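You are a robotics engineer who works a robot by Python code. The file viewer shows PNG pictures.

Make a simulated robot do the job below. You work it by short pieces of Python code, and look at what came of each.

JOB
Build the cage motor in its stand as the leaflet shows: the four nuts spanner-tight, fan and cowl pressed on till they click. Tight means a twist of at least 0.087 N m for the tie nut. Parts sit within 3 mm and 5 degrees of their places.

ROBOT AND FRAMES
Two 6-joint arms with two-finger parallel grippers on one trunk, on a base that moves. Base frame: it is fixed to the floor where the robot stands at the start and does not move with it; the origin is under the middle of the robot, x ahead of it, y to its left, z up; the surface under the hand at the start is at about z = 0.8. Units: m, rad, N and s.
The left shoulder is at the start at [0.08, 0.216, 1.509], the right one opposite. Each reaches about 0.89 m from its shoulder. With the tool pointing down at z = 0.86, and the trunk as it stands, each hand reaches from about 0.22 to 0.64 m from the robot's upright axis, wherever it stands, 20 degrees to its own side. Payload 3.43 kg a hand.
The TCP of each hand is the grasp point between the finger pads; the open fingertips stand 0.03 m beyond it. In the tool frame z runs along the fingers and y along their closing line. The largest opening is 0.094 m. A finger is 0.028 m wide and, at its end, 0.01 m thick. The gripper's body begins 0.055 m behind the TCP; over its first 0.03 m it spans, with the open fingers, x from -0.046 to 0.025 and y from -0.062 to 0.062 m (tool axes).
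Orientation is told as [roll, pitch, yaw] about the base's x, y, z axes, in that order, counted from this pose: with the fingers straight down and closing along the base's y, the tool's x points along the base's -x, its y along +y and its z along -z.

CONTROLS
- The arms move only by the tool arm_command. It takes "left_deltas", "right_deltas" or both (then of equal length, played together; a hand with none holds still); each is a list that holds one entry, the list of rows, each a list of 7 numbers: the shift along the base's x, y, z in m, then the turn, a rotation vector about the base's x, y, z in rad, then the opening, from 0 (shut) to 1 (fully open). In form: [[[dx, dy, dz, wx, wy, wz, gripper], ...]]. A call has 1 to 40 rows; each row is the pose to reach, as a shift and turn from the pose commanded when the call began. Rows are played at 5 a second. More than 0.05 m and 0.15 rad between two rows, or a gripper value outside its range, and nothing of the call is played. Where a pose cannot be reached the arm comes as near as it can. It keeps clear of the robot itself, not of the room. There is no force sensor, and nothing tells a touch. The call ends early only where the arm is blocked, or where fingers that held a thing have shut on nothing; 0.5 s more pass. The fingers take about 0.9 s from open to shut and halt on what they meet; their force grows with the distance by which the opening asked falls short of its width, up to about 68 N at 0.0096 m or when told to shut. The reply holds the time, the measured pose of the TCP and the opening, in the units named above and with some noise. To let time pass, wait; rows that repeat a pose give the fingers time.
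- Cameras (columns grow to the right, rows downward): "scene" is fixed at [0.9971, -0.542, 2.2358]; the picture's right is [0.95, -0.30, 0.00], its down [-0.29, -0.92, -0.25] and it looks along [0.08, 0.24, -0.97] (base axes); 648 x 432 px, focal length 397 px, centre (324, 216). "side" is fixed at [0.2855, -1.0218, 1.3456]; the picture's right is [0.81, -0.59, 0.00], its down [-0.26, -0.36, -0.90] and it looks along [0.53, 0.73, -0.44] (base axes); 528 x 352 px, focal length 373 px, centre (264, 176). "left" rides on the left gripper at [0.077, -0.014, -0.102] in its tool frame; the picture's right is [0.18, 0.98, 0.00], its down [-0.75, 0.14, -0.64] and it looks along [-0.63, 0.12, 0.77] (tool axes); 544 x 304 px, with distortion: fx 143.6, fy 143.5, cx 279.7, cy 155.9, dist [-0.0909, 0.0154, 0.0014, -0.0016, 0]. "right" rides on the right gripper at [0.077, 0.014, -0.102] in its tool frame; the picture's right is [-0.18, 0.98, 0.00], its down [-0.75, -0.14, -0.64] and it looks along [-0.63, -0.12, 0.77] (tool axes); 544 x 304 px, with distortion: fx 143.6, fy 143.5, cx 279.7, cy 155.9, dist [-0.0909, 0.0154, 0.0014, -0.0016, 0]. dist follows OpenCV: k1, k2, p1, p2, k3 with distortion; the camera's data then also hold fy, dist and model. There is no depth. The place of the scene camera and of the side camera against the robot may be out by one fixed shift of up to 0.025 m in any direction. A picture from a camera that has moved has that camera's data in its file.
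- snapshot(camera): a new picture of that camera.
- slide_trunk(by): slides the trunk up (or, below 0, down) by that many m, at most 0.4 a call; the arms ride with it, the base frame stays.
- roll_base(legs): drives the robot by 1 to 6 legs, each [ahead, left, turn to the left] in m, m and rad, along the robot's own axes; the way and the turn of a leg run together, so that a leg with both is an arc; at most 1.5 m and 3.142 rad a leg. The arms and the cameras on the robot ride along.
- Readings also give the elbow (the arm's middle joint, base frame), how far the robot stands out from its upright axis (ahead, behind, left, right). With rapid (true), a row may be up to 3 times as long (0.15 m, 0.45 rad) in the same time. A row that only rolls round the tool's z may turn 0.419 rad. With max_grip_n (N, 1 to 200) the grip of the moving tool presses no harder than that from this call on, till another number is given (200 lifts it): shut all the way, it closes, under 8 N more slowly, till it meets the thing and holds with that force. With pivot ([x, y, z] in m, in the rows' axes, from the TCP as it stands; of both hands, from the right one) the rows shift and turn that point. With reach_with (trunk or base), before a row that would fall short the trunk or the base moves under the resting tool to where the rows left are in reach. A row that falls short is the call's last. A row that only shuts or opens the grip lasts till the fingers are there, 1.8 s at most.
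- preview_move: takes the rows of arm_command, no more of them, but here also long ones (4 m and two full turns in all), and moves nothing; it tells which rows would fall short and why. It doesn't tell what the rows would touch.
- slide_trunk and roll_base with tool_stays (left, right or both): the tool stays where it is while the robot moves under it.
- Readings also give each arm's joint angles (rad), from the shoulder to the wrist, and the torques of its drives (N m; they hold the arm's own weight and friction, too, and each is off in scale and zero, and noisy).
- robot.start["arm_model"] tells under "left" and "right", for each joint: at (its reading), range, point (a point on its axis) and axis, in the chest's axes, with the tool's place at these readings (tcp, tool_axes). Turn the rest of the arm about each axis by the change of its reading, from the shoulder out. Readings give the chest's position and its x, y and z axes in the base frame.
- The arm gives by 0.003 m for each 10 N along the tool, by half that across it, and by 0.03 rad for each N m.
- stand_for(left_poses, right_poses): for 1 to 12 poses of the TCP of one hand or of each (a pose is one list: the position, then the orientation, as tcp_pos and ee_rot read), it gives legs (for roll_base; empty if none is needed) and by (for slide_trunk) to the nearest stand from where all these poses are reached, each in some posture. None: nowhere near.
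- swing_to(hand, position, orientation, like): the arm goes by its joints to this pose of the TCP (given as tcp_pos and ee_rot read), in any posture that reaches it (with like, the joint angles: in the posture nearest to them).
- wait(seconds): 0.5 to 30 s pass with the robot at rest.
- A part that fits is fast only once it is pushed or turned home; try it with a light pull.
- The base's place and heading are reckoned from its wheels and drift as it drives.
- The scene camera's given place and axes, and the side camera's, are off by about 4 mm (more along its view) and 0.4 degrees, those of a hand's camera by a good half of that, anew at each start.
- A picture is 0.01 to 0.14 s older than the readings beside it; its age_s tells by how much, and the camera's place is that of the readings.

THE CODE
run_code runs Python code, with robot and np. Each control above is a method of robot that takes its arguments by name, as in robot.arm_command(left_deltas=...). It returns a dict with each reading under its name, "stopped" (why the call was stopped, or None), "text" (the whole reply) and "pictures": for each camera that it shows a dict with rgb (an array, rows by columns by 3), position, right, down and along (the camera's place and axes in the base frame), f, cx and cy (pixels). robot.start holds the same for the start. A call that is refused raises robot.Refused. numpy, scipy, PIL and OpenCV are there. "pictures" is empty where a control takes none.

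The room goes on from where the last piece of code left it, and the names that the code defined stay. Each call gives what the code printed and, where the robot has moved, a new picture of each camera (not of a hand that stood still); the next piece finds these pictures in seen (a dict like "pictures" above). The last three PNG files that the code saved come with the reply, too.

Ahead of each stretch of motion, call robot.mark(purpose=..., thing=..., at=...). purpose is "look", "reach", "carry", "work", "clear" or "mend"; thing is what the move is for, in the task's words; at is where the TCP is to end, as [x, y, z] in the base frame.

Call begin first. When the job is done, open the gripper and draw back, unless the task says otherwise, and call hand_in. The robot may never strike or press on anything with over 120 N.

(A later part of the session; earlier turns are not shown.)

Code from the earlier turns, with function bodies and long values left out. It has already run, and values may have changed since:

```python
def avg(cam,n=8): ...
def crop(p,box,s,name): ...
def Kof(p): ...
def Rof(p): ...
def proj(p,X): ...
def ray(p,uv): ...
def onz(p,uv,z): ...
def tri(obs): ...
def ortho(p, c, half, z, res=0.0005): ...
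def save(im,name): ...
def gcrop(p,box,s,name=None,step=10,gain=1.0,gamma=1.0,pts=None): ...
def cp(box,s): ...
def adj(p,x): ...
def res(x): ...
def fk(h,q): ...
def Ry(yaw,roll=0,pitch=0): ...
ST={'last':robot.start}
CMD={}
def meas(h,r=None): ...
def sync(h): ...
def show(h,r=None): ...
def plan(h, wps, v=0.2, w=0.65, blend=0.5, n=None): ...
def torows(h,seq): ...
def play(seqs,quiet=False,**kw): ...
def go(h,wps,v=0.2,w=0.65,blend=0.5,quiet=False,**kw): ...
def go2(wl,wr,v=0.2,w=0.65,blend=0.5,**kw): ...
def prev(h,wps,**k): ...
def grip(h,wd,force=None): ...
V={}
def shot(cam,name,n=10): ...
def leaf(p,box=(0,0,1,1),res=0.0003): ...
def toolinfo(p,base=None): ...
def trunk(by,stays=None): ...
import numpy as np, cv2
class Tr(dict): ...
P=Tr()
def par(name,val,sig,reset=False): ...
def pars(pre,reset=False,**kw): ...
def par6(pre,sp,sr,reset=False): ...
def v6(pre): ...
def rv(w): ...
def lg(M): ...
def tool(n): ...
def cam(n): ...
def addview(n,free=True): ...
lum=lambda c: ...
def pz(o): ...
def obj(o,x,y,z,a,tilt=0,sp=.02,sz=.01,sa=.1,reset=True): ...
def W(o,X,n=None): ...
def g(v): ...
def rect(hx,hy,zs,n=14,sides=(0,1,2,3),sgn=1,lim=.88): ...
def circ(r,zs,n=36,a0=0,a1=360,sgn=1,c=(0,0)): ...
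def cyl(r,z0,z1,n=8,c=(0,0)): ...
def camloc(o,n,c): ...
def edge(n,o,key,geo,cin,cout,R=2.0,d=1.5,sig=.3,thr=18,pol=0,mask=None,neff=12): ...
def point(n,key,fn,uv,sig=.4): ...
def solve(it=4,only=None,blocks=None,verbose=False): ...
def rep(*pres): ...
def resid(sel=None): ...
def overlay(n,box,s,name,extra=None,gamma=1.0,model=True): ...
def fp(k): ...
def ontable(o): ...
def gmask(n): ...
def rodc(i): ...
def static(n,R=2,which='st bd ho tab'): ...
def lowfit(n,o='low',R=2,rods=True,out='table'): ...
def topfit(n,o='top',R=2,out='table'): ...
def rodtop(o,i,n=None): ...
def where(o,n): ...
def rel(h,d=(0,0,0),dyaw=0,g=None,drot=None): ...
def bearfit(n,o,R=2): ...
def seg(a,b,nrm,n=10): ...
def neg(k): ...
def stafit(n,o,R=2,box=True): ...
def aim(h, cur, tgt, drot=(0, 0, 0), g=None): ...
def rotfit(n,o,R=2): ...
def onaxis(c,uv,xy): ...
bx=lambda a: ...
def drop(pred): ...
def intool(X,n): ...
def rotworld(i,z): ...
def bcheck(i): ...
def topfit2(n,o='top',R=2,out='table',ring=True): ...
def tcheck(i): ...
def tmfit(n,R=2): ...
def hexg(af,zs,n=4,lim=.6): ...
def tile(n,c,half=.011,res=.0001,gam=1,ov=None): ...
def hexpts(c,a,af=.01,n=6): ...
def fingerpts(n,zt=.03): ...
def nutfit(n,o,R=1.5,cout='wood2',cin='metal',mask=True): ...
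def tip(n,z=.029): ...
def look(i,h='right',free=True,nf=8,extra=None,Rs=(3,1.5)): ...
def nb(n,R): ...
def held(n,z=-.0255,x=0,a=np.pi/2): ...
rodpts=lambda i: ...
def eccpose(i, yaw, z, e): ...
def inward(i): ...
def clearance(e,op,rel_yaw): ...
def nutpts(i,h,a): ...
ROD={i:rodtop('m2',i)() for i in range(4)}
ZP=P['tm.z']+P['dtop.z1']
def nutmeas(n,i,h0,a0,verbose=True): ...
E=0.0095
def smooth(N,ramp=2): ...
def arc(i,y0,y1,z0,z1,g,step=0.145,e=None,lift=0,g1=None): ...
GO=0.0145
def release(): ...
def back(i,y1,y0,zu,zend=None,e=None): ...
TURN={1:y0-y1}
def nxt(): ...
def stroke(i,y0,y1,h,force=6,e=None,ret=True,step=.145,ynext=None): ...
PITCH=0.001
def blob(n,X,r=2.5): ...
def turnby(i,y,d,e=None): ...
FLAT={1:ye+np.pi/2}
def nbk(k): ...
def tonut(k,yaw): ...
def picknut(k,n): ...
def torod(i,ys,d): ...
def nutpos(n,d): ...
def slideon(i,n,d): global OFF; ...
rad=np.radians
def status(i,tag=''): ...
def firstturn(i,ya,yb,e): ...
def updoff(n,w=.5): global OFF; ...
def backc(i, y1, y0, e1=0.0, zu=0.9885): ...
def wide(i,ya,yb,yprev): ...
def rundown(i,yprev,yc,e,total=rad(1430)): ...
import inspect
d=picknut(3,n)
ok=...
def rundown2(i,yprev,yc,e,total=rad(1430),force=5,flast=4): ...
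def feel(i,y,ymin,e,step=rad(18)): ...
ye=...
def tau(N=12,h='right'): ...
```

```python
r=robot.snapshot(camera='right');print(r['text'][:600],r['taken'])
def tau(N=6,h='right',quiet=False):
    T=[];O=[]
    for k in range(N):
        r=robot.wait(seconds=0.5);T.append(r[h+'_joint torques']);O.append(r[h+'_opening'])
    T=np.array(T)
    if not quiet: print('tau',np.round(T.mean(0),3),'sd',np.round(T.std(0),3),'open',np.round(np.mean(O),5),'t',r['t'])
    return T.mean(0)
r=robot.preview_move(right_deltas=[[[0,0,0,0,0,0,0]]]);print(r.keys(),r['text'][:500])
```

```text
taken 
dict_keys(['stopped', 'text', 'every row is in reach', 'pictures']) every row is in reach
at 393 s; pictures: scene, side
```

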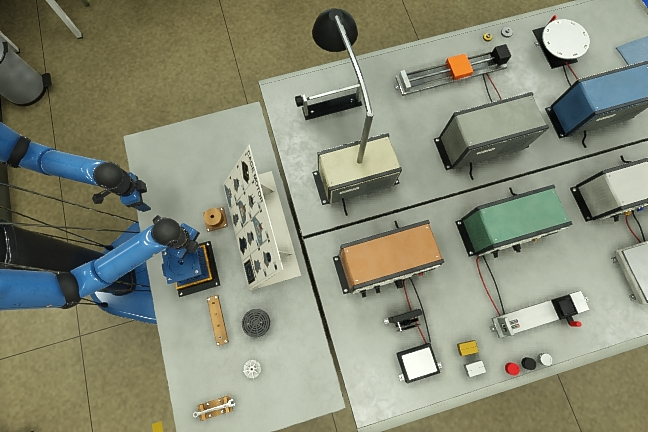

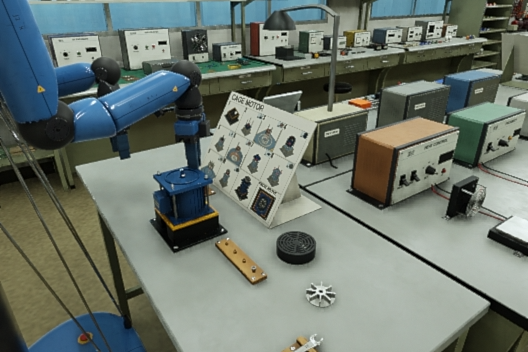

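```python
tau(4)
n=look(nxt(),extra=tmfit,nf=10,free=False);print(tip(n,.03)-ROD[0],intool(ROD[0],n))
shot('left','Lq1',10)
a=tile(n,np.r_[ROD[0][:2],ZP+.005],.02,.0001,.5)
save(a,'a.png');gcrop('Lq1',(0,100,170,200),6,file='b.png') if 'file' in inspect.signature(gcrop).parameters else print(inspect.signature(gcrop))
```

```text
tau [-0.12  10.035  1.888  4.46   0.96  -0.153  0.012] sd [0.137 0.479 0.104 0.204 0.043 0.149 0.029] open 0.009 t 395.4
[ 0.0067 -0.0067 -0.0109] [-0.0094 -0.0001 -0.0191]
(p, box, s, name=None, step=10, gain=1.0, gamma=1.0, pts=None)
at 395 s; pictures: scene, side, a.png
```

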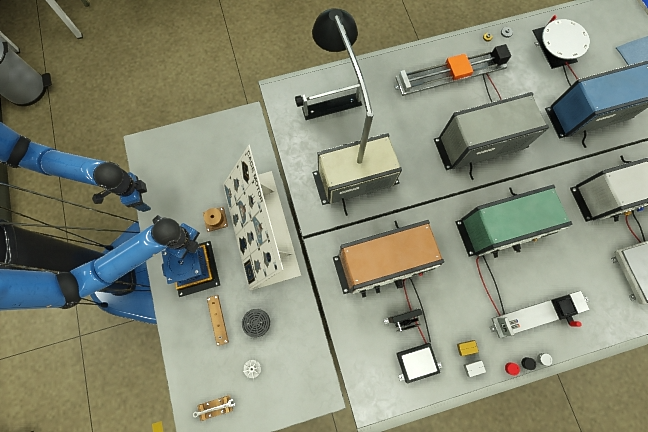

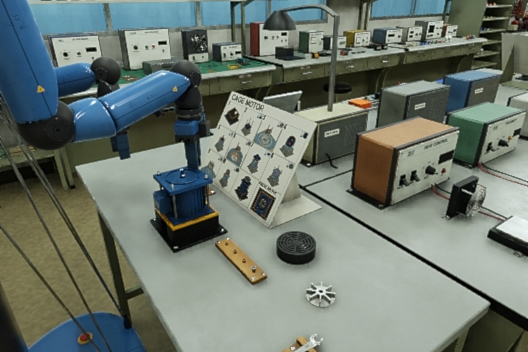

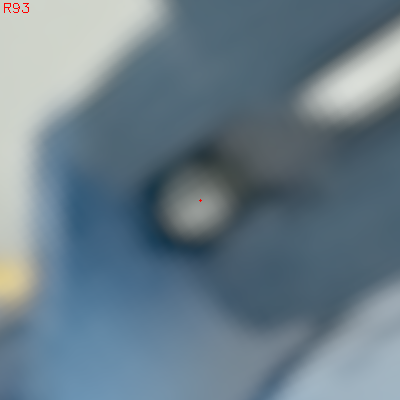

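```python
y=rad(-46);z=CMD['right'][0][2]
play({'right':arc(0,y,y+rad(44),z,z,0,e=-E)},quiet=True);TURN[0]-=rad(44);status(0,'eased');FLAT[0]=y+rad(44)+np.pi/2
tau(3)
```

```text
eased t=397.3 rod 0 deg 1440 open 0.009 z 0.9793 err [ 1.6 -1.4 -0.9] tau [-0.48, 9.1, 1.89, 4.61, 0.81, -0.32, -0.09] None
tau [-0.39   9.667  1.993  4.173  0.873 -0.397 -0.083] sd [0.225 0.319 0.094 0.074 0.054 0.052 0.019] open 0.009 t 398.8
at 399 s; pictures: scene, right, side
```

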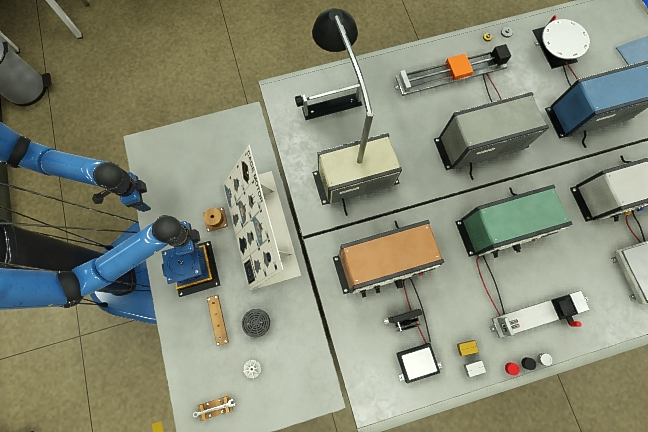

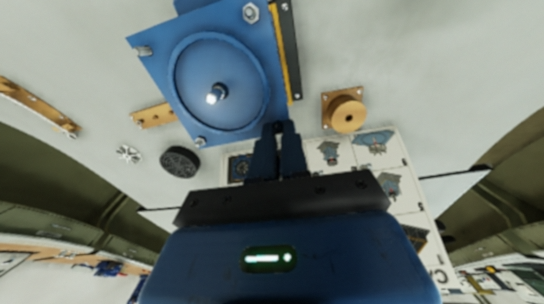

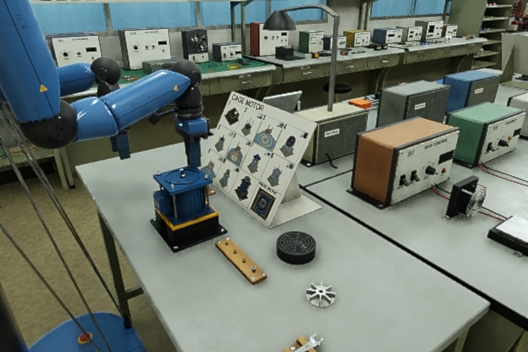

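```python
p=CMD['right'][0]
robot.mark(purpose='clear',thing='tie nut',at=[p[0],p[1],1.012]);release()
n=tonut(4,-0.017);print(n)
overlay(n,(230,90,330,170),8,'a.png',gamma=.6)
```

```text
t=402.4 right pos [ 0.6622 -0.4813  0.8591] rot [-0.003  0.001 -0.021] open 0.0222 err mm [ 0.5  0.4 -1.9] erot [-0.003   0.0011 -0.004 ] stopped None
   q [0.604, 0.162, 0.0, 1.234, -0.002, -1.396, -0.579] tau [0.9, 14.25, 1.83, 4.83, 0.06, 0.05, -0.07] chest [0.2514, -0.0398, 1.5085]
nut in hand [ 0.0005  0.0005 -0.0371]
R94
at 402 s; pictures: scene, right, side, a.png
```

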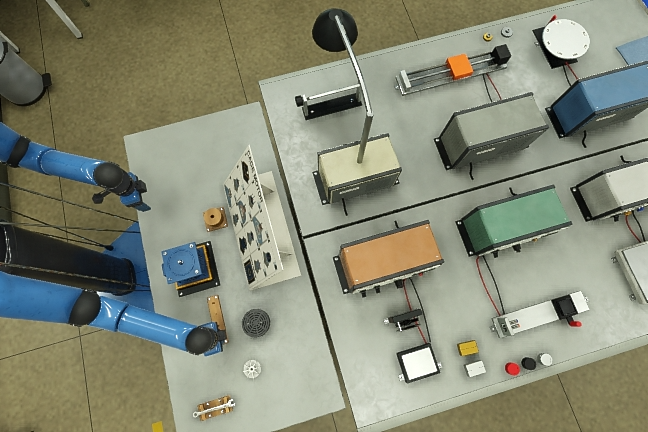

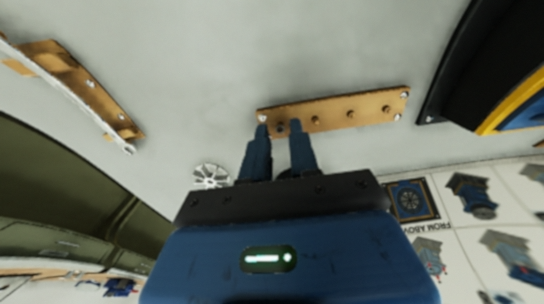

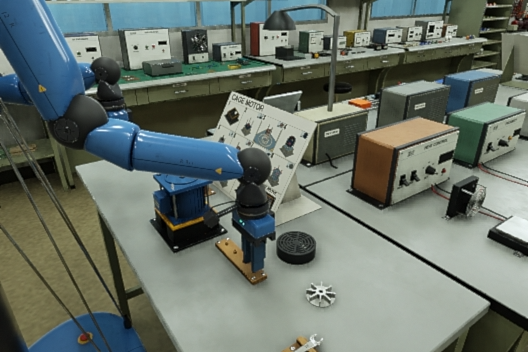

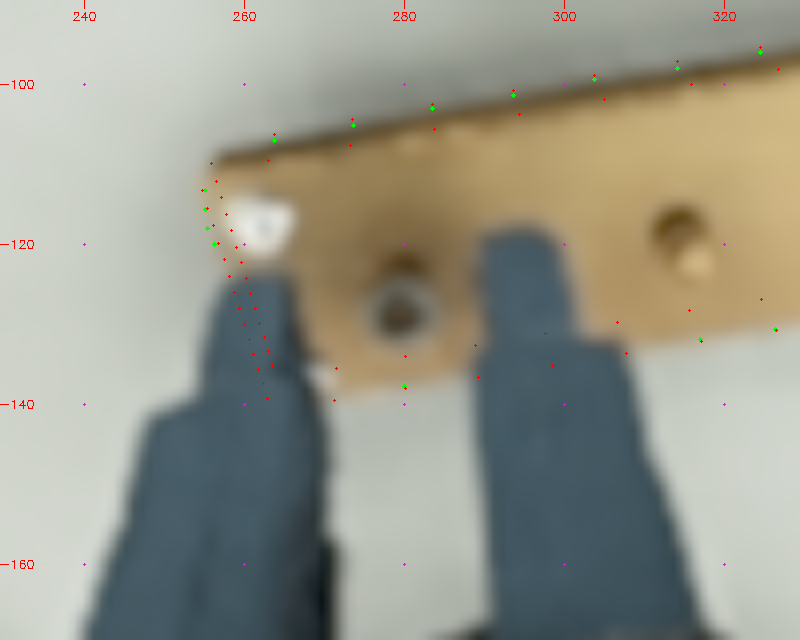

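```python
d=picknut(4,n)
def torod(i,ys,d,mid=(0.665,-0.36,0.99),zt=1.016,dry=False):
    r=ROD[i];y=CMD['right'][1].as_euler('xyz')[2];f=lambda a:y+a*(ys-y)
    wps=[rel('right',(0,0,.025)),(list(mid),f(.55),None),([r[0],r[1]-.012,zt],f(.98),None),([r[0]-.0006,r[1]+.0003,0.999],ys,None)]
    if dry: return prev('right',wps)
    robot.mark(purpose='carry',thing='tie nut',at=[r[0],r[1],0.986])
    go('right',wps,v=0.17,w=.7,blend=0.4)
    n=look(nxt(),extra=tmfit,nf=12);cur=nutpos(n,d);print('nut-rod mm',(cur-r)*1e3)
    overlay(n,(255,105,305,150),16,'a.png',model=False,extra=[held(n,d[2]),rodpts(i)],gamma=.55)
    return n,cur
r=torod(2,rad(166),d,(0.625,-0.38,0.985),1.010,dry=True);print(r)
```

```text
nut in hand [ 0.0004  0.0003 -0.0277]
t=404.1 right pos [ 0.664  -0.4808  0.8514] rot [-0.003  0.001 -0.021] open 0.0092 err mm [1.8 0.5 0.2] erot [-0.003   0.0011 -0.004 ] stopped None
   q [0.602, 0.171, 0.0, 1.19, -0.002, -1.363, -0.576] tau [0.73, 14.33, 1.98, 4.19, 0.15, 0.04, -0.07] chest [0.2513, -0.0398, 1.5085]
gripped [-0.0001  0.     -0.0277]
every row is in reach
None
at 404 s; pictures: scene, right, side
```

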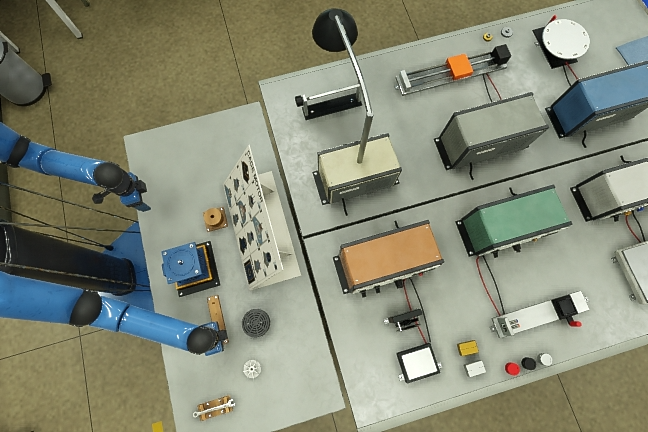

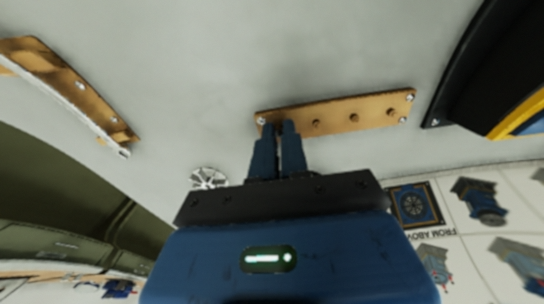

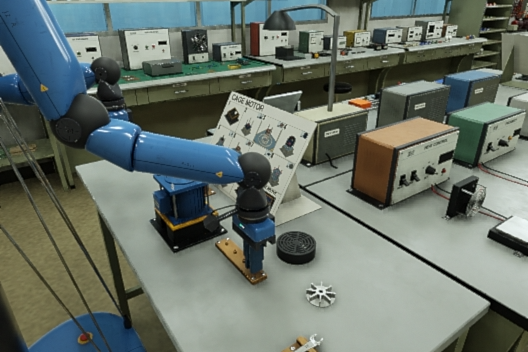

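```python
n,cur=torod(2,rad(166),d,(0.625,-0.38,0.99),1.015)
```

```text
t=409.2 right pos [ 0.5818 -0.2638  0.9981] rot [0.004 0.004 2.897] open 0.0092 err mm [-0.3  0.1 -0.9] erot [-0.0048 -0.0029 -0.0003] stopped None
   q [0.031, -0.281, 0.0, 2.135, -0.003, -1.85, -2.927] tau [1.41, 4.96, 1.88, 5.24, 0.25, 0.01, -0.11] chest [0.2516, -0.0399, 1.5085]
nut-rod mm [-0.0213  0.8903  4.3907]
at 409 s; pictures: scene, right, side, a.png
```

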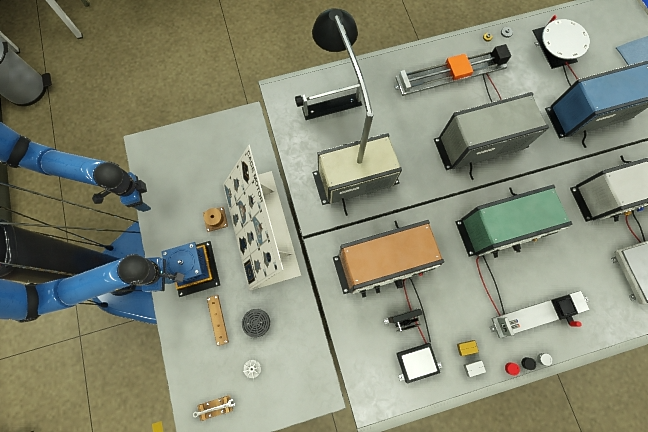

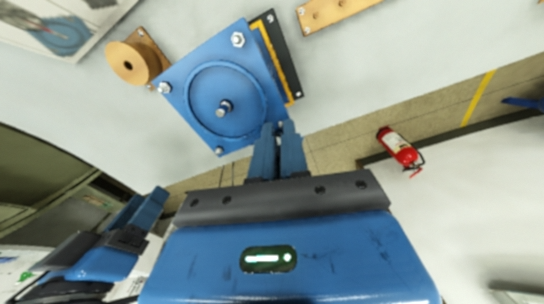

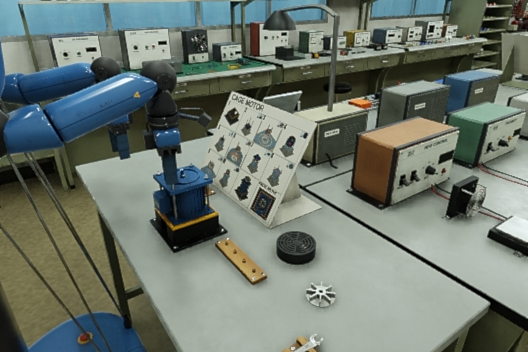

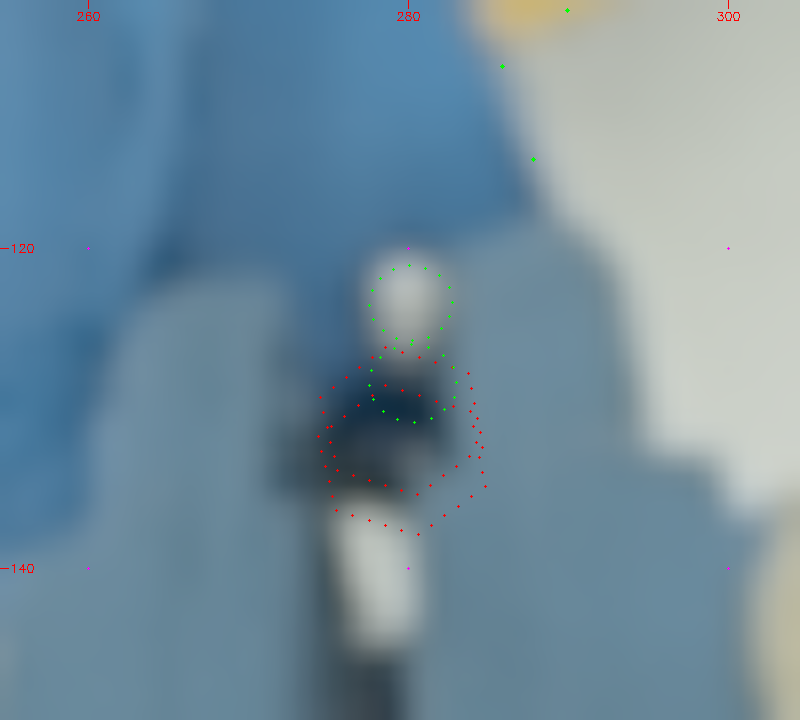

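```python
n=slideon(2,n,d)
```

```text
nut-rod mm [ 0.3505 -0.3215  2.0837]
t=411.3 right pos [ 0.5815 -0.2646  0.9851] rot [0.001 0.005 2.894] open 0.0092 err mm [-0.3 -0.1 -0.7] erot [-0.0022 -0.0046 -0.0032] stopped None
   q [0.038, -0.288, 0.0, 2.101, -0.002, -1.808, -2.93] tau [0.32, 4.56, 1.88, 3.76, 0.1, 0.16, 0.0] chest [0.2513, -0.0398, 1.5086]
nut-rod mm [-0.0941 -0.0853 -7.7972] gap 0.004219157340047963 tips 0.95608494770487 OFF [0.0008 0.0003]
at 411 s; pictures: scene, right, side, a.png
```

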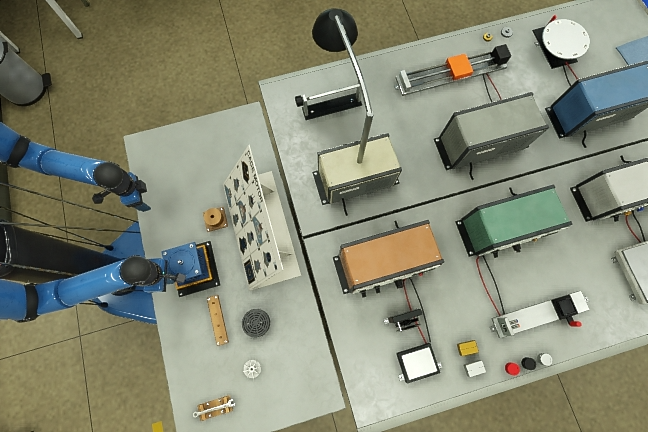

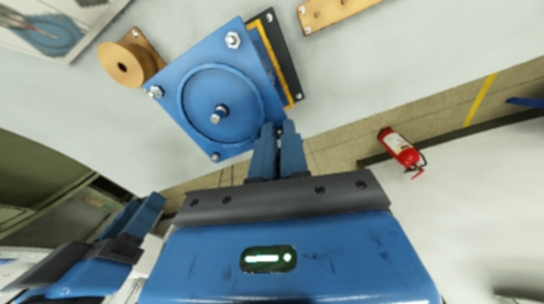

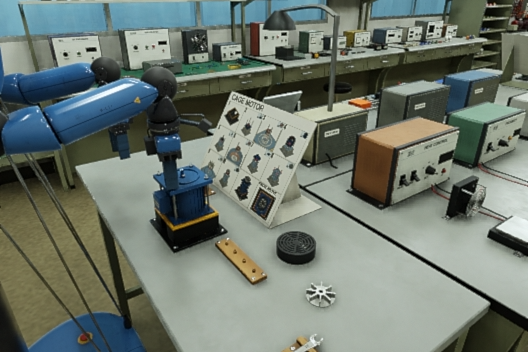

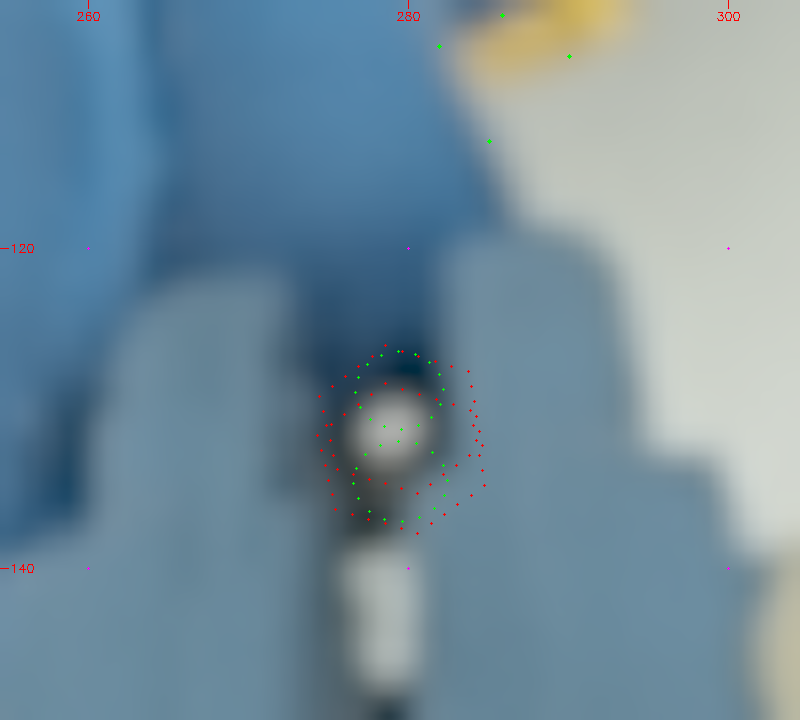

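```python
ok=firstturn(2,rad(166),rad(-134),d[0]);print(ok)
if ok:
    ok=wide(2,rad(166),rad(-166),rad(-134));print(ok)
```

```text
turned t=416.5 rod 2 deg 300 open 0.0092 z 0.9843 err [ 0.6  0.5 -1.1] tau [0.94, 4.29, 1.85, 5.15, 0.21, 0.05, -0.1] None
pulled t=417.2 rod 2 deg 300 open 0.0092 z 0.9843 err [ 0.6  0.5 -3.6] tau [0.89, 6.2, 1.98, 6.51, -0.01, 0.07, -0.13] None
tips 0.9553400889297343 0.9553237258823877
True
   off [ 0.2  0.6 -0.7]
grip t=423.1 rod 2 deg 300 open 0.0092 z 0.985 err [ 1.4 -0.5 -1.2] tau [0.62, 4.49, 1.86, 4.96, -0.12, 0.13, -0.05] None
turned t=429.0 rod 2 deg 632 open 0.0092 z 0.9851 err [ 1.8 -0.  -0.5] tau [1.51, 5.71, 1.95, 5.74, -0.17, 0.26, -0.05] None
True
at 429 s; pictures: scene, right, side
```

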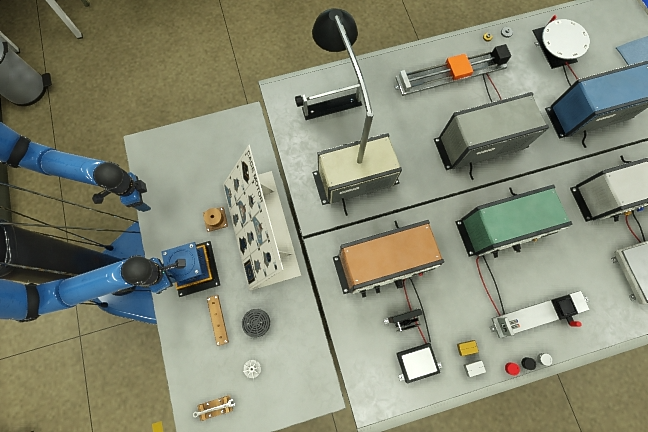

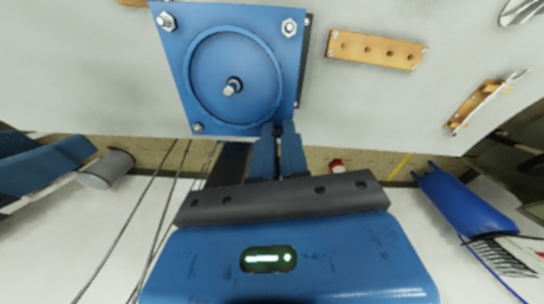

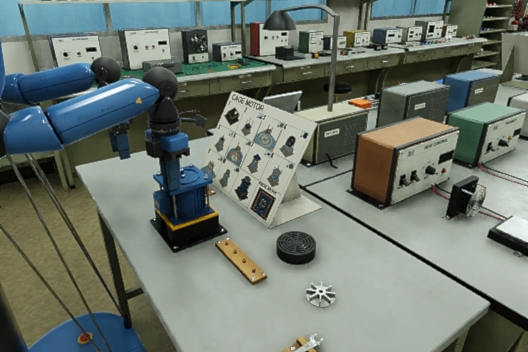

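```python
ye=rundown2(2,rad(-166),rad(44.1),E,flast=5)
print(np.degrees(ye))
```

```text
off [ 0.6 -0.6 -0.9]
t=439.4 rod 2 turns 2.26 open 0.0088 -> 0.0088 err [ 0.5 -0.4 -1.4] eyaw -0.0029 tau [1.43, 4.08, 1.84, 4.37, 0.09, -0.17, -0.03] None
   off [ 0.6 -0.1  0.1]
t=451.0 rod 2 turns 2.76 open 0.0094 -> 0.0095 err [ 0.4  0.5 -0.5] eyaw 0.0011 tau [1.7, 6.43, 1.75, 5.3, -0.04, 0.21, -0.03] None
   off [ 0.6 -0.7 -0.3]
t=462.9 rod 2 turns 3.26 open 0.0094 -> 0.0095 err [0.4 0.6 0.6] eyaw 0.0001 tau [1.94, 3.62, 2.02, 4.45, -0.4, -0.04, -0.03] None
   off [ 0.1 -0.3 -0.5]
t=473.4 rod 2 turns 3.76 open 0.0092 -> 0.009 err [ 0.6 -0.2 -0.1] eyaw 0.0021 tau [1.18, 4.61, 1.85, 4.31, 0.37, -0.18, -0.05] None
   off [ 0.2 -0.1 -1.4]
grip t=479.8 rod 2 deg 1352 open 0.0088 z 0.9804 err [ 0.9 -0.9 -0. ] tau [0.93, 5.43, 2.05, 4.86, 0.29, -0.07, -0.06] None
turned t=482.3 rod 2 deg 1430 open 0.0088 z 0.9805 err [ 0.  -0.4  0.3] tau [0.85, 4.66, 2.07, 4.78, -0.04, 0.1, -0.12] None
55.99999999999967
at 482 s; pictures: scene, right, side, a.png
```

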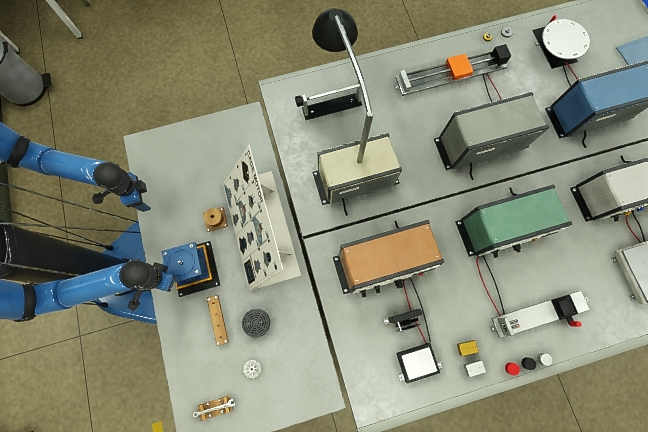

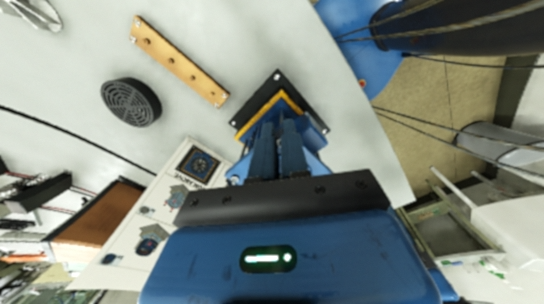

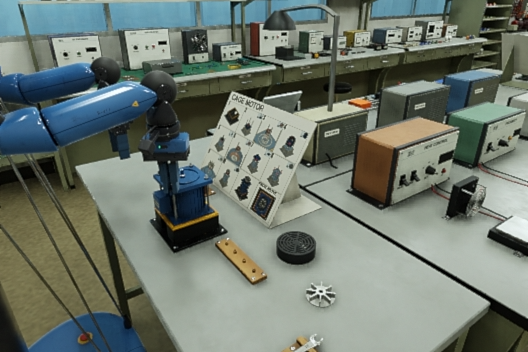

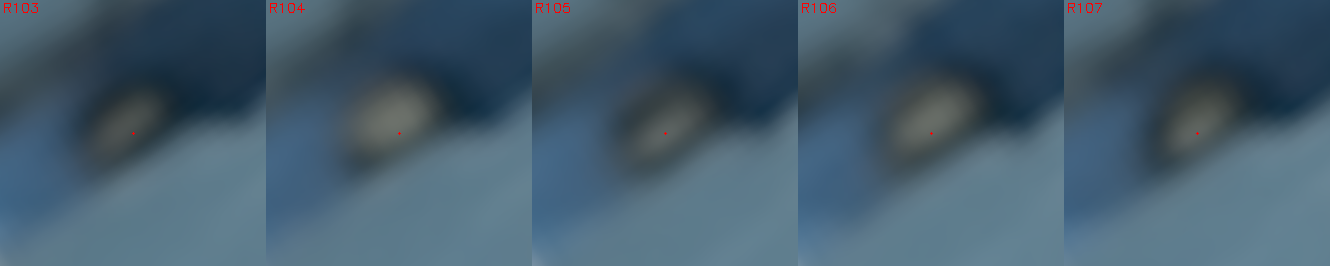

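```python
y=ye;step=rad(17);LOG=[]
while y-step>=rad(-47):
    z=CMD['right'][0][2]
    play({'right':[(eccpose(2,y-step*a,z,E),Ry(y-step*a),0.) for a in (1/3,2/3,1)]},quiet=True);y-=step;TURN[2]+=step;status(2,'feel')
    FLAT[2]=y+np.pi/2
    t6=ST['last']['right_joint torques'][6];o=ST['last']['right_opening']
    if o>.0093: break
    if t6>-.04:
        t=tau(3)[6];t6=(t*3+t6)/4
        if t6>-.025: break
ye=y;print(np.degrees(ye))
```

```text
feel t=483.3 rod 2 deg 1447 open 0.0088 z 0.9802 err [ 0.3  0.3 -0. ] tau [1.14, 5.35, 1.97, 4.66, 0.19, 0.15, -0.07] None
feel t=484.4 rod 2 deg 1464 open 0.0088 z 0.9794 err [ 0.1 -0.4 -0.8] tau [0.34, 4.81, 1.86, 4.85, 0.04, -0.1, 0.08] None
tau [ 0.667  4.43   1.95   4.8   -0.043  0.01   0.027] sd [0.099 0.406 0.042 0.106 0.045 0.037 0.005] open 0.0088 t 486.0
21.999999999999673
at 486 s; pictures: scene, right, side
```

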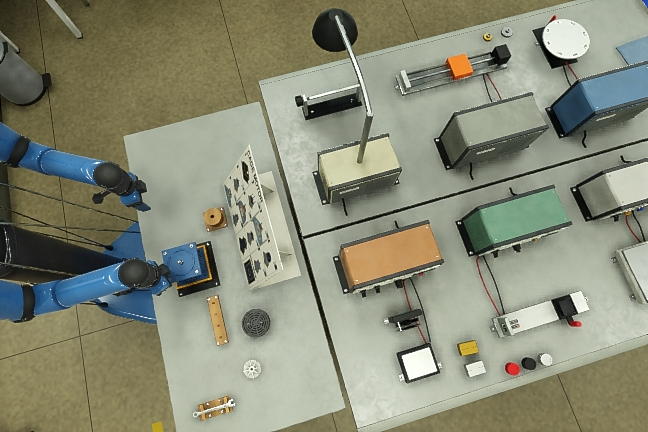

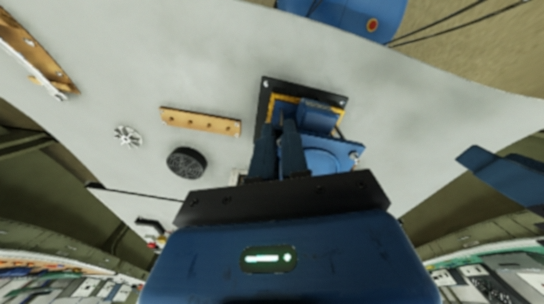

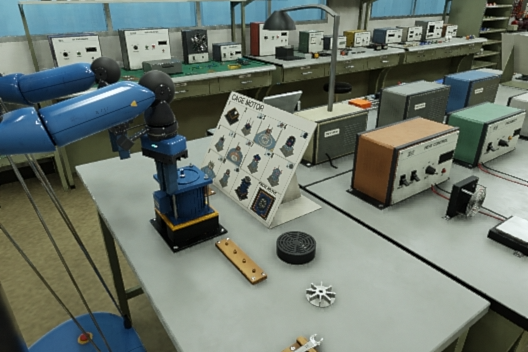

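```python
y=ye;z=CMD['right'][0][2]
play({'right':arc(2,y,y+rad(28),z,z,0,e=E)},quiet=True);TURN[2]-=rad(28);status(2,'eased');ye=y+rad(28);FLAT[2]=ye+np.pi/2
tau(2)
print({k:round(np.degrees(v)%60,1) for k,v in FLAT.items()})
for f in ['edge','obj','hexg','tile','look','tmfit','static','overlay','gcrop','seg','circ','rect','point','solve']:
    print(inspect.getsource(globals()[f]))
print([k for k in P if k.startswith(('sp','ds','dn','fan','cowl','df','dc'))])
```

```text
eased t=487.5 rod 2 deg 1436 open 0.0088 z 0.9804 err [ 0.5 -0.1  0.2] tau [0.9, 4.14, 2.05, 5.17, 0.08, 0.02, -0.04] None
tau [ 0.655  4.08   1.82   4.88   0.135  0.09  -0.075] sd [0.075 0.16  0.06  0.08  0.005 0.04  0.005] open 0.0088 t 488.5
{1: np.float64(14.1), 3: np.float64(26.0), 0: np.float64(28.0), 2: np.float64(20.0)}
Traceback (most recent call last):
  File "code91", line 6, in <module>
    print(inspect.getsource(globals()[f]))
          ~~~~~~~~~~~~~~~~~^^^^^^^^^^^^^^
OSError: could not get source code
at 489 s; pictures: scene, right, side
```

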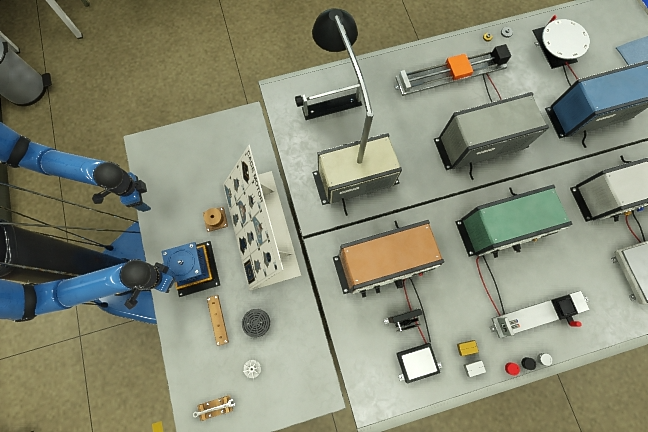

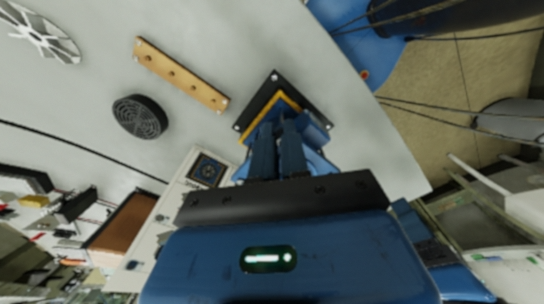

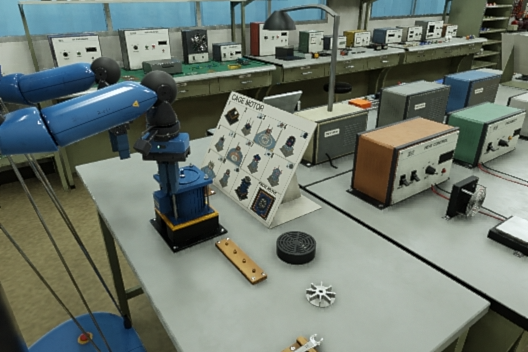

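```python
A=np.array([.528,-.694,.818]);B=np.array([.66,-.696,.818])
L=[]
for n in V:
    if V[n]['cam']!='right' or 'v_'+n+'.x' not in P and not any(k.startswith('v_'+n+'.') for k in P): continue
    c=cam(n);a,b=proj(c,A),proj(c,B)
    ins=lambda u:3<u[0]<541 and 3<u[1]<301
    if ins(a) or ins(b): L.append((n,np.round(a),np.round(b),np.round(c['position'],3)))
for l in L: print(*l)
```

```text
## edge (n, o, key, geo, cin, cout, R=2.0, d=1.5, sig=0.3, thr=18, pol=0, mask=None, neff=12, chan=None) 

## obj (o, x, y, z, a, tilt=0, sp=0.02, sz=0.01, sa=0.1, reset=True) 

R1 [131.  -3.] [175.  76.] [ 0.648 -0.451  1.169]
R0 [187. 122.] [208. 158.] [ 0.402 -0.411  1.168]
R3 [ 86. -24.] [157.  82.] [ 0.649 -0.451  1.108]
R10 [208. 167.] [272. 200.] [ 0.506 -0.507  0.973]
R11 [90. 59.] [180. 167.] [ 0.556 -0.534  0.954]
R12 [65. 63.] [174. 177.] [ 0.555 -0.534  0.936]
R13 [-71. 108.] [ 76. 170.] [ 0.553 -0.205  1.014]
R14 [-104.  111.] [ 70. 175.] [ 0.551 -0.205  1.002]
R15 [-70. 109.] [ 76. 171.] [ 0.552 -0.205  1.013]
R19 [52. 97.] [109. 143.] [ 0.551 -0.17   1.13 ]
R20 [-53. 107.] [ 75. 165.] [ 0.55  -0.169  1.025]
R21 [-76. 107.] [ 70. 168.] [ 0.551 -0.167  1.014]
R22 [ 39. 100.] [103. 147.] [ 0.551 -0.169  1.106]
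R23 [126.  46.] [170. 112.] [ 0.589 -0.425  1.121]
R25 [126.  45.] [170. 112.] [ 0.59  -0.425  1.121]
R26 [126.  45.] [170. 112.] [ 0.589 -0.425  1.121]
R27 [126.  45.] [170. 112.] [ 0.589 -0.425  1.121]
R29 [126.  46.] [170. 112.] [ 0.589 -0.425  1.121]
R32 [126.  46.] [170. 112.] [ 0.589 -0.425  1.121]
R35 [126.  46.] [170. 112.] [ 0.589 -0.425  1.121]
R38 [126.  45.] [170. 112.] [ 0.589 -0.425  1.121]
R52 [393. 198.] [431. 177.] [ 0.656 -0.125  1.084]
R53 [393. 198.] [431. 177.] [ 0.656 -0.125  1.084]
R63 [ 55. 127.] [110. 167.] [ 0.497 -0.161  1.081]
R64 [-243.   10.] [ 93. 163.] [ 0.587 -0.385  0.961]
R66 [-341.   -5.] [ 88. 167.] [ 0.586 -0.387  0.952]
R67 [-325.   -1.] [ 88. 167.] [ 0.586 -0.386  0.953]
R68 [521.  68.] [ 804. -183.] [ 0.742 -0.298  1.101]
R69 [525.  69.] [ 825. -191.] [ 0.744 -0.299  1.096]
R70 [534.  68.] [ 906. -234.] [ 0.744 -0.298  1.089]
R71 [355. 201.] [389. 181.] [ 0.735 -0.219  1.088]
R72 [355. 201.] [389. 181.] [ 0.735 -0.219  1.088]
R73 [529.  70.] [ 863. -207.] [ 0.742 -0.296  1.09 ]
R79 [-135.   14.] [112. 159.] [ 0.586 -0.427  0.962]
R80 [-220.   -2.] [107. 164.] [ 0.585 -0.427  0.951]
R81 [-215.   -2.] [107. 163.] [ 0.586 -0.426  0.952]
R82 [517. 111.] [719. -17.] [ 0.748 -0.195  1.1  ]
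R83 [518. 112.] [726. -18.] [ 0.749 -0.195  1.098]
R84 [527. 113.] [777. -31.] [ 0.748 -0.195  1.088]
R85 [339. 217.] [371. 205.] [ 0.725 -0.119  1.088]
R86 [339. 217.] [371. 205.] [ 0.725 -0.119  1.088]
R87 [518. 115.] [728. -12.] [ 0.75  -0.193  1.089]
R93 [163. 198.] [200. 210.] [ 0.634 -0.118  1.081]
R94 [-48.  18.] [133. 155.] [ 0.585 -0.467  0.962]
R95 [-102.    5.] [127. 160.] [ 0.585 -0.466  0.952]
R96 [-105.    4.] [127. 160.] [ 0.586 -0.466  0.952]
R100 [377. 189.] [418. 165.] [ 0.647 -0.218  1.087]
R101 [377. 189.] [418. 166.] [ 0.647 -0.218  1.086]
at 489 s; pictures: none, as the robot has not moved
```

```python
c=np.array([.595,-.695,.820])
def strip(n,c=c,half=.09,res=.0002,w=.04,gam=1.0,ov=None):
    im=tile(n,c,half,res,gam,ov);N=im.shape[0];k=int(w/res);im=np.rot90(im[:,N//2-k:N//2+k],-1).copy();cv2.putText(im,n,(2,12),0,.45,(255,0,0),1);return im
shot('scene','S12',30);addview('S12',False) if False else None
ims=[strip(n,w=.03) for n in ['R11','R12','R10','R23']]
save(np.vstack(ims),'a.png')
gcrop(V['S12'],(185,388,245,428),16,'b.png')
shot('side','D12',30);gcrop(V['D12'],(275,322,335,352),16,'c.png')
```

```text
at 489 s; pictures: a.png, b.png, c.png
```

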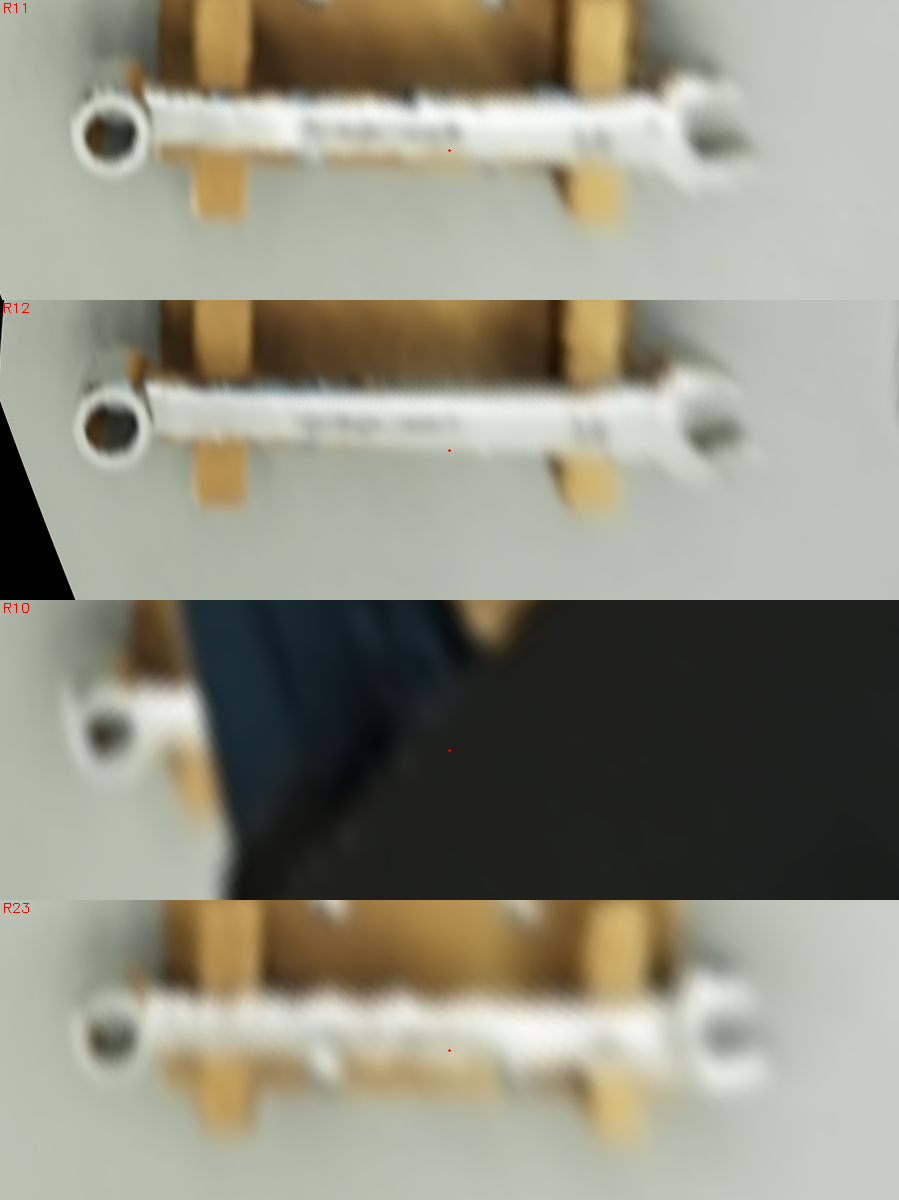

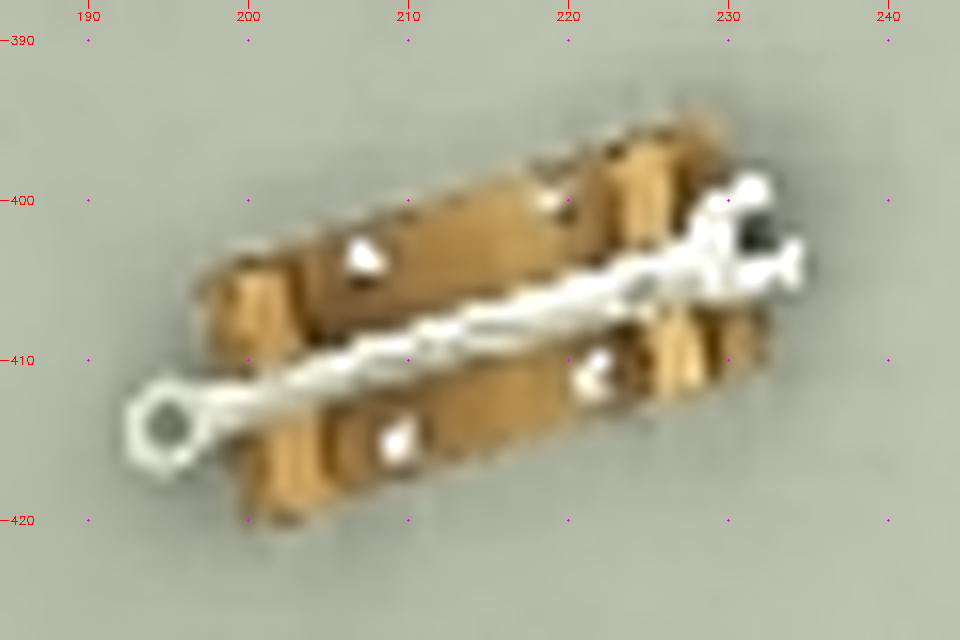

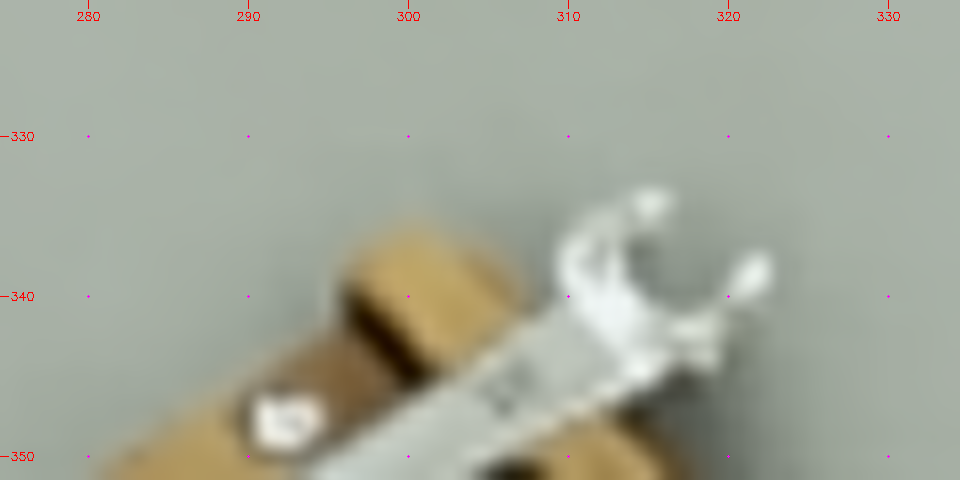

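```python
def leaf(n,y0,y1,s0,s1,res=.0003):
    c=cam(n) if n[0] in 'RL' else dict(cam('D0' if n[0]=='D' else 'S0'),rgb=V[n]['rgb'])
    u=np.array([.147,0,.265]);u/=np.linalg.norm(u)
    Y,S=np.meshgrid(np.arange(y1,y0,-res),np.arange(s1,s0,-res));X=np.array([.80,0,.80])+S[...,None]*u+Y[...,None]*[0,1,0]
    uv=proj(c,X).astype(np.float32);im=cv2.remap(c['rgb'].astype(np.float32),uv[...,0],uv[...,1],cv2.INTER_CUBIC)
    im=np.clip(im,0,255).astype(np.uint8).copy();cv2.putText(im,n,(2,12),0,.45,(255,0,0),1);return im
save(leaf('D12',-.36,.065,0,.305,.0004),'a.png')
best=[]
for n in V:
    if n[0] in 'RL' and any(k.startswith('v_'+n+'.') for k in P):
        c=cam(n);X=np.array([.87,-.30,.926]);uv=proj(c,X)
        if 20<uv[0]<524 and 20<uv[1]<284 and not (120<uv[0]<440 and uv[1]>165):
            s=np.linalg.norm(np.cross(np.r_[proj(c,X+[0,.01,0])-uv,0],np.r_[proj(c,X+[.00485,0,.00875])-uv,0]));best.append((round(s),n,np.round(uv)))
best.sort(key=lambda a:-a[0]);print(best[:12])
save(np.hstack([leaf(b[1],-.36,-.24,.08,.20,.0003) for b in best[:9:3]]),'b.png')
```

```text
[(106, 'R85', array([471.,  90.])), (105, 'R86', array([471.,  90.])), (79, 'R11', array([473., 276.])), (29, 'L18', array([106., 225.])), (22, 'L1', array([123., 121.])), (19, 'R1', array([364., 151.])), (10, 'L2', array([ 71., 210.]))]
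at 489 s; pictures: a.png, b.png
```

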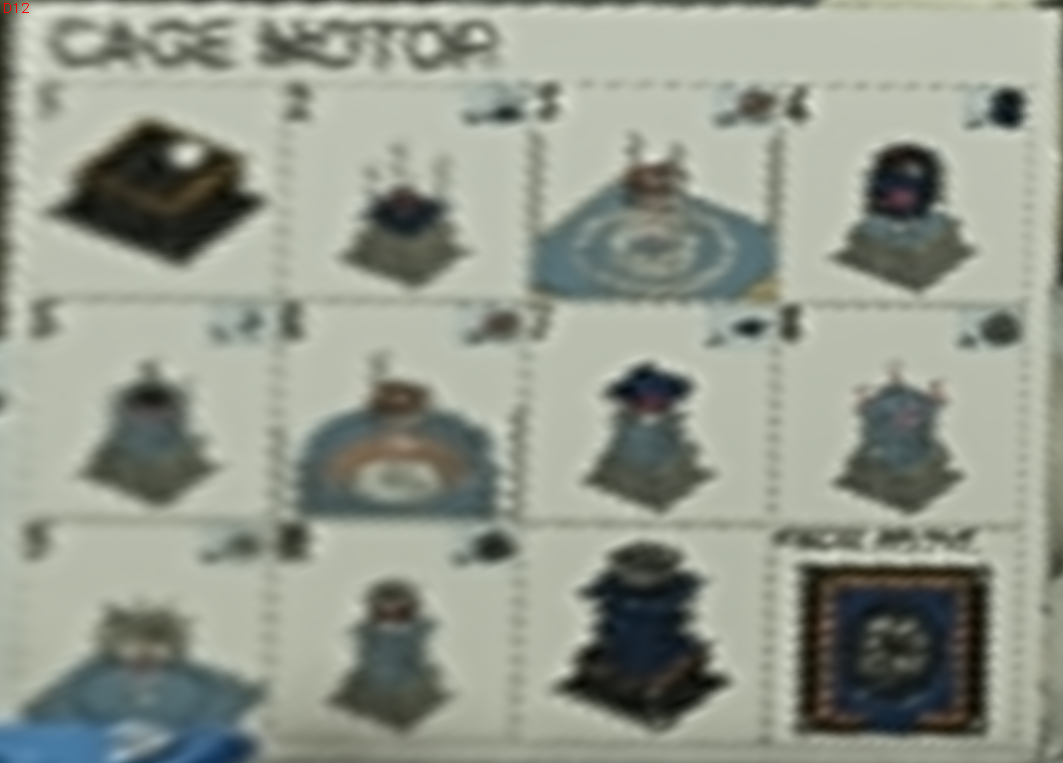

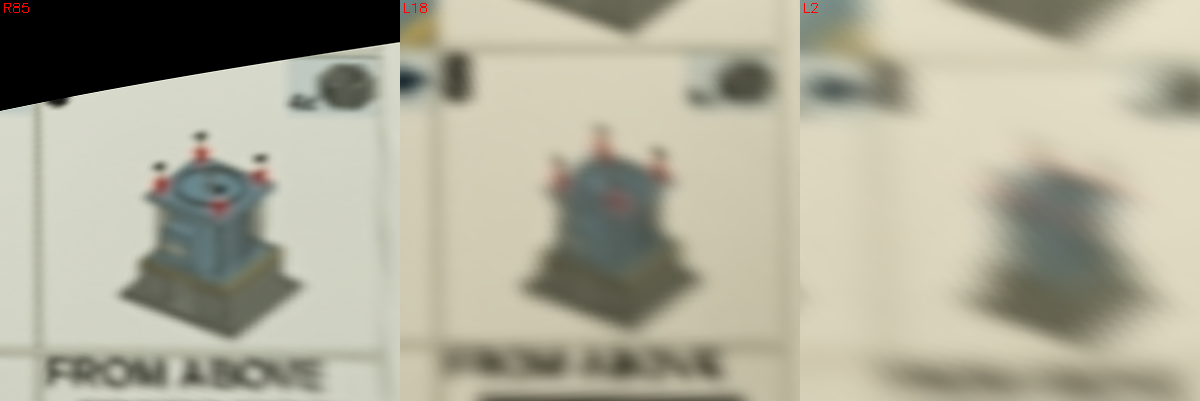

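```python
p=CMD['right'][0].copy();y0=CMD['right'][1].as_euler('xyz')[2]
robot.mark(purpose='clear',thing='tie nut',at=[p[0],p[1],1.01]);release()
robot.mark(purpose='reach',thing='spanner',at=[0.583,-0.698,0.838])
wps=[([p[0],p[1],0.996],None,None),([p[0],p[1]-.008,1.014],y0*.95,0.02),([0.58,-0.50,0.995],y0*.4,0.03),([0.582,-0.685,0.94],0.0,None),([0.582,-0.698,0.905],-0.005,None)]
prev('right',wps)
go('right',wps,v=0.22,w=.7,blend=.4)
n=look(nxt(),nf=16);print(n);SPV=[n]
gcrop(V[n],(200,20,360,180),6,'a.png')
save(strip(n,np.array([.59,-.697,.815]),w=.035),'b.png')
```

```text
every row is in reach
t=492.3 right pos [ 0.5823 -0.6979  0.9052] rot [ 0.003  0.003 -0.008] open 0.0291 err mm [0.3 0.1 0.2] erot [ 0.003  0.003 -0.003] stopped None
   q [1.061, 0.499, 0.0, 0.876, -0.002, -1.381, -1.051] tau [0.25, 20.31, 1.88, 4.85, -0.01, 0.02, -0.02] chest [0.2519, -0.0404, 1.5103]
R108
at 492 s; pictures: scene, right, side, a.png, b.png
```

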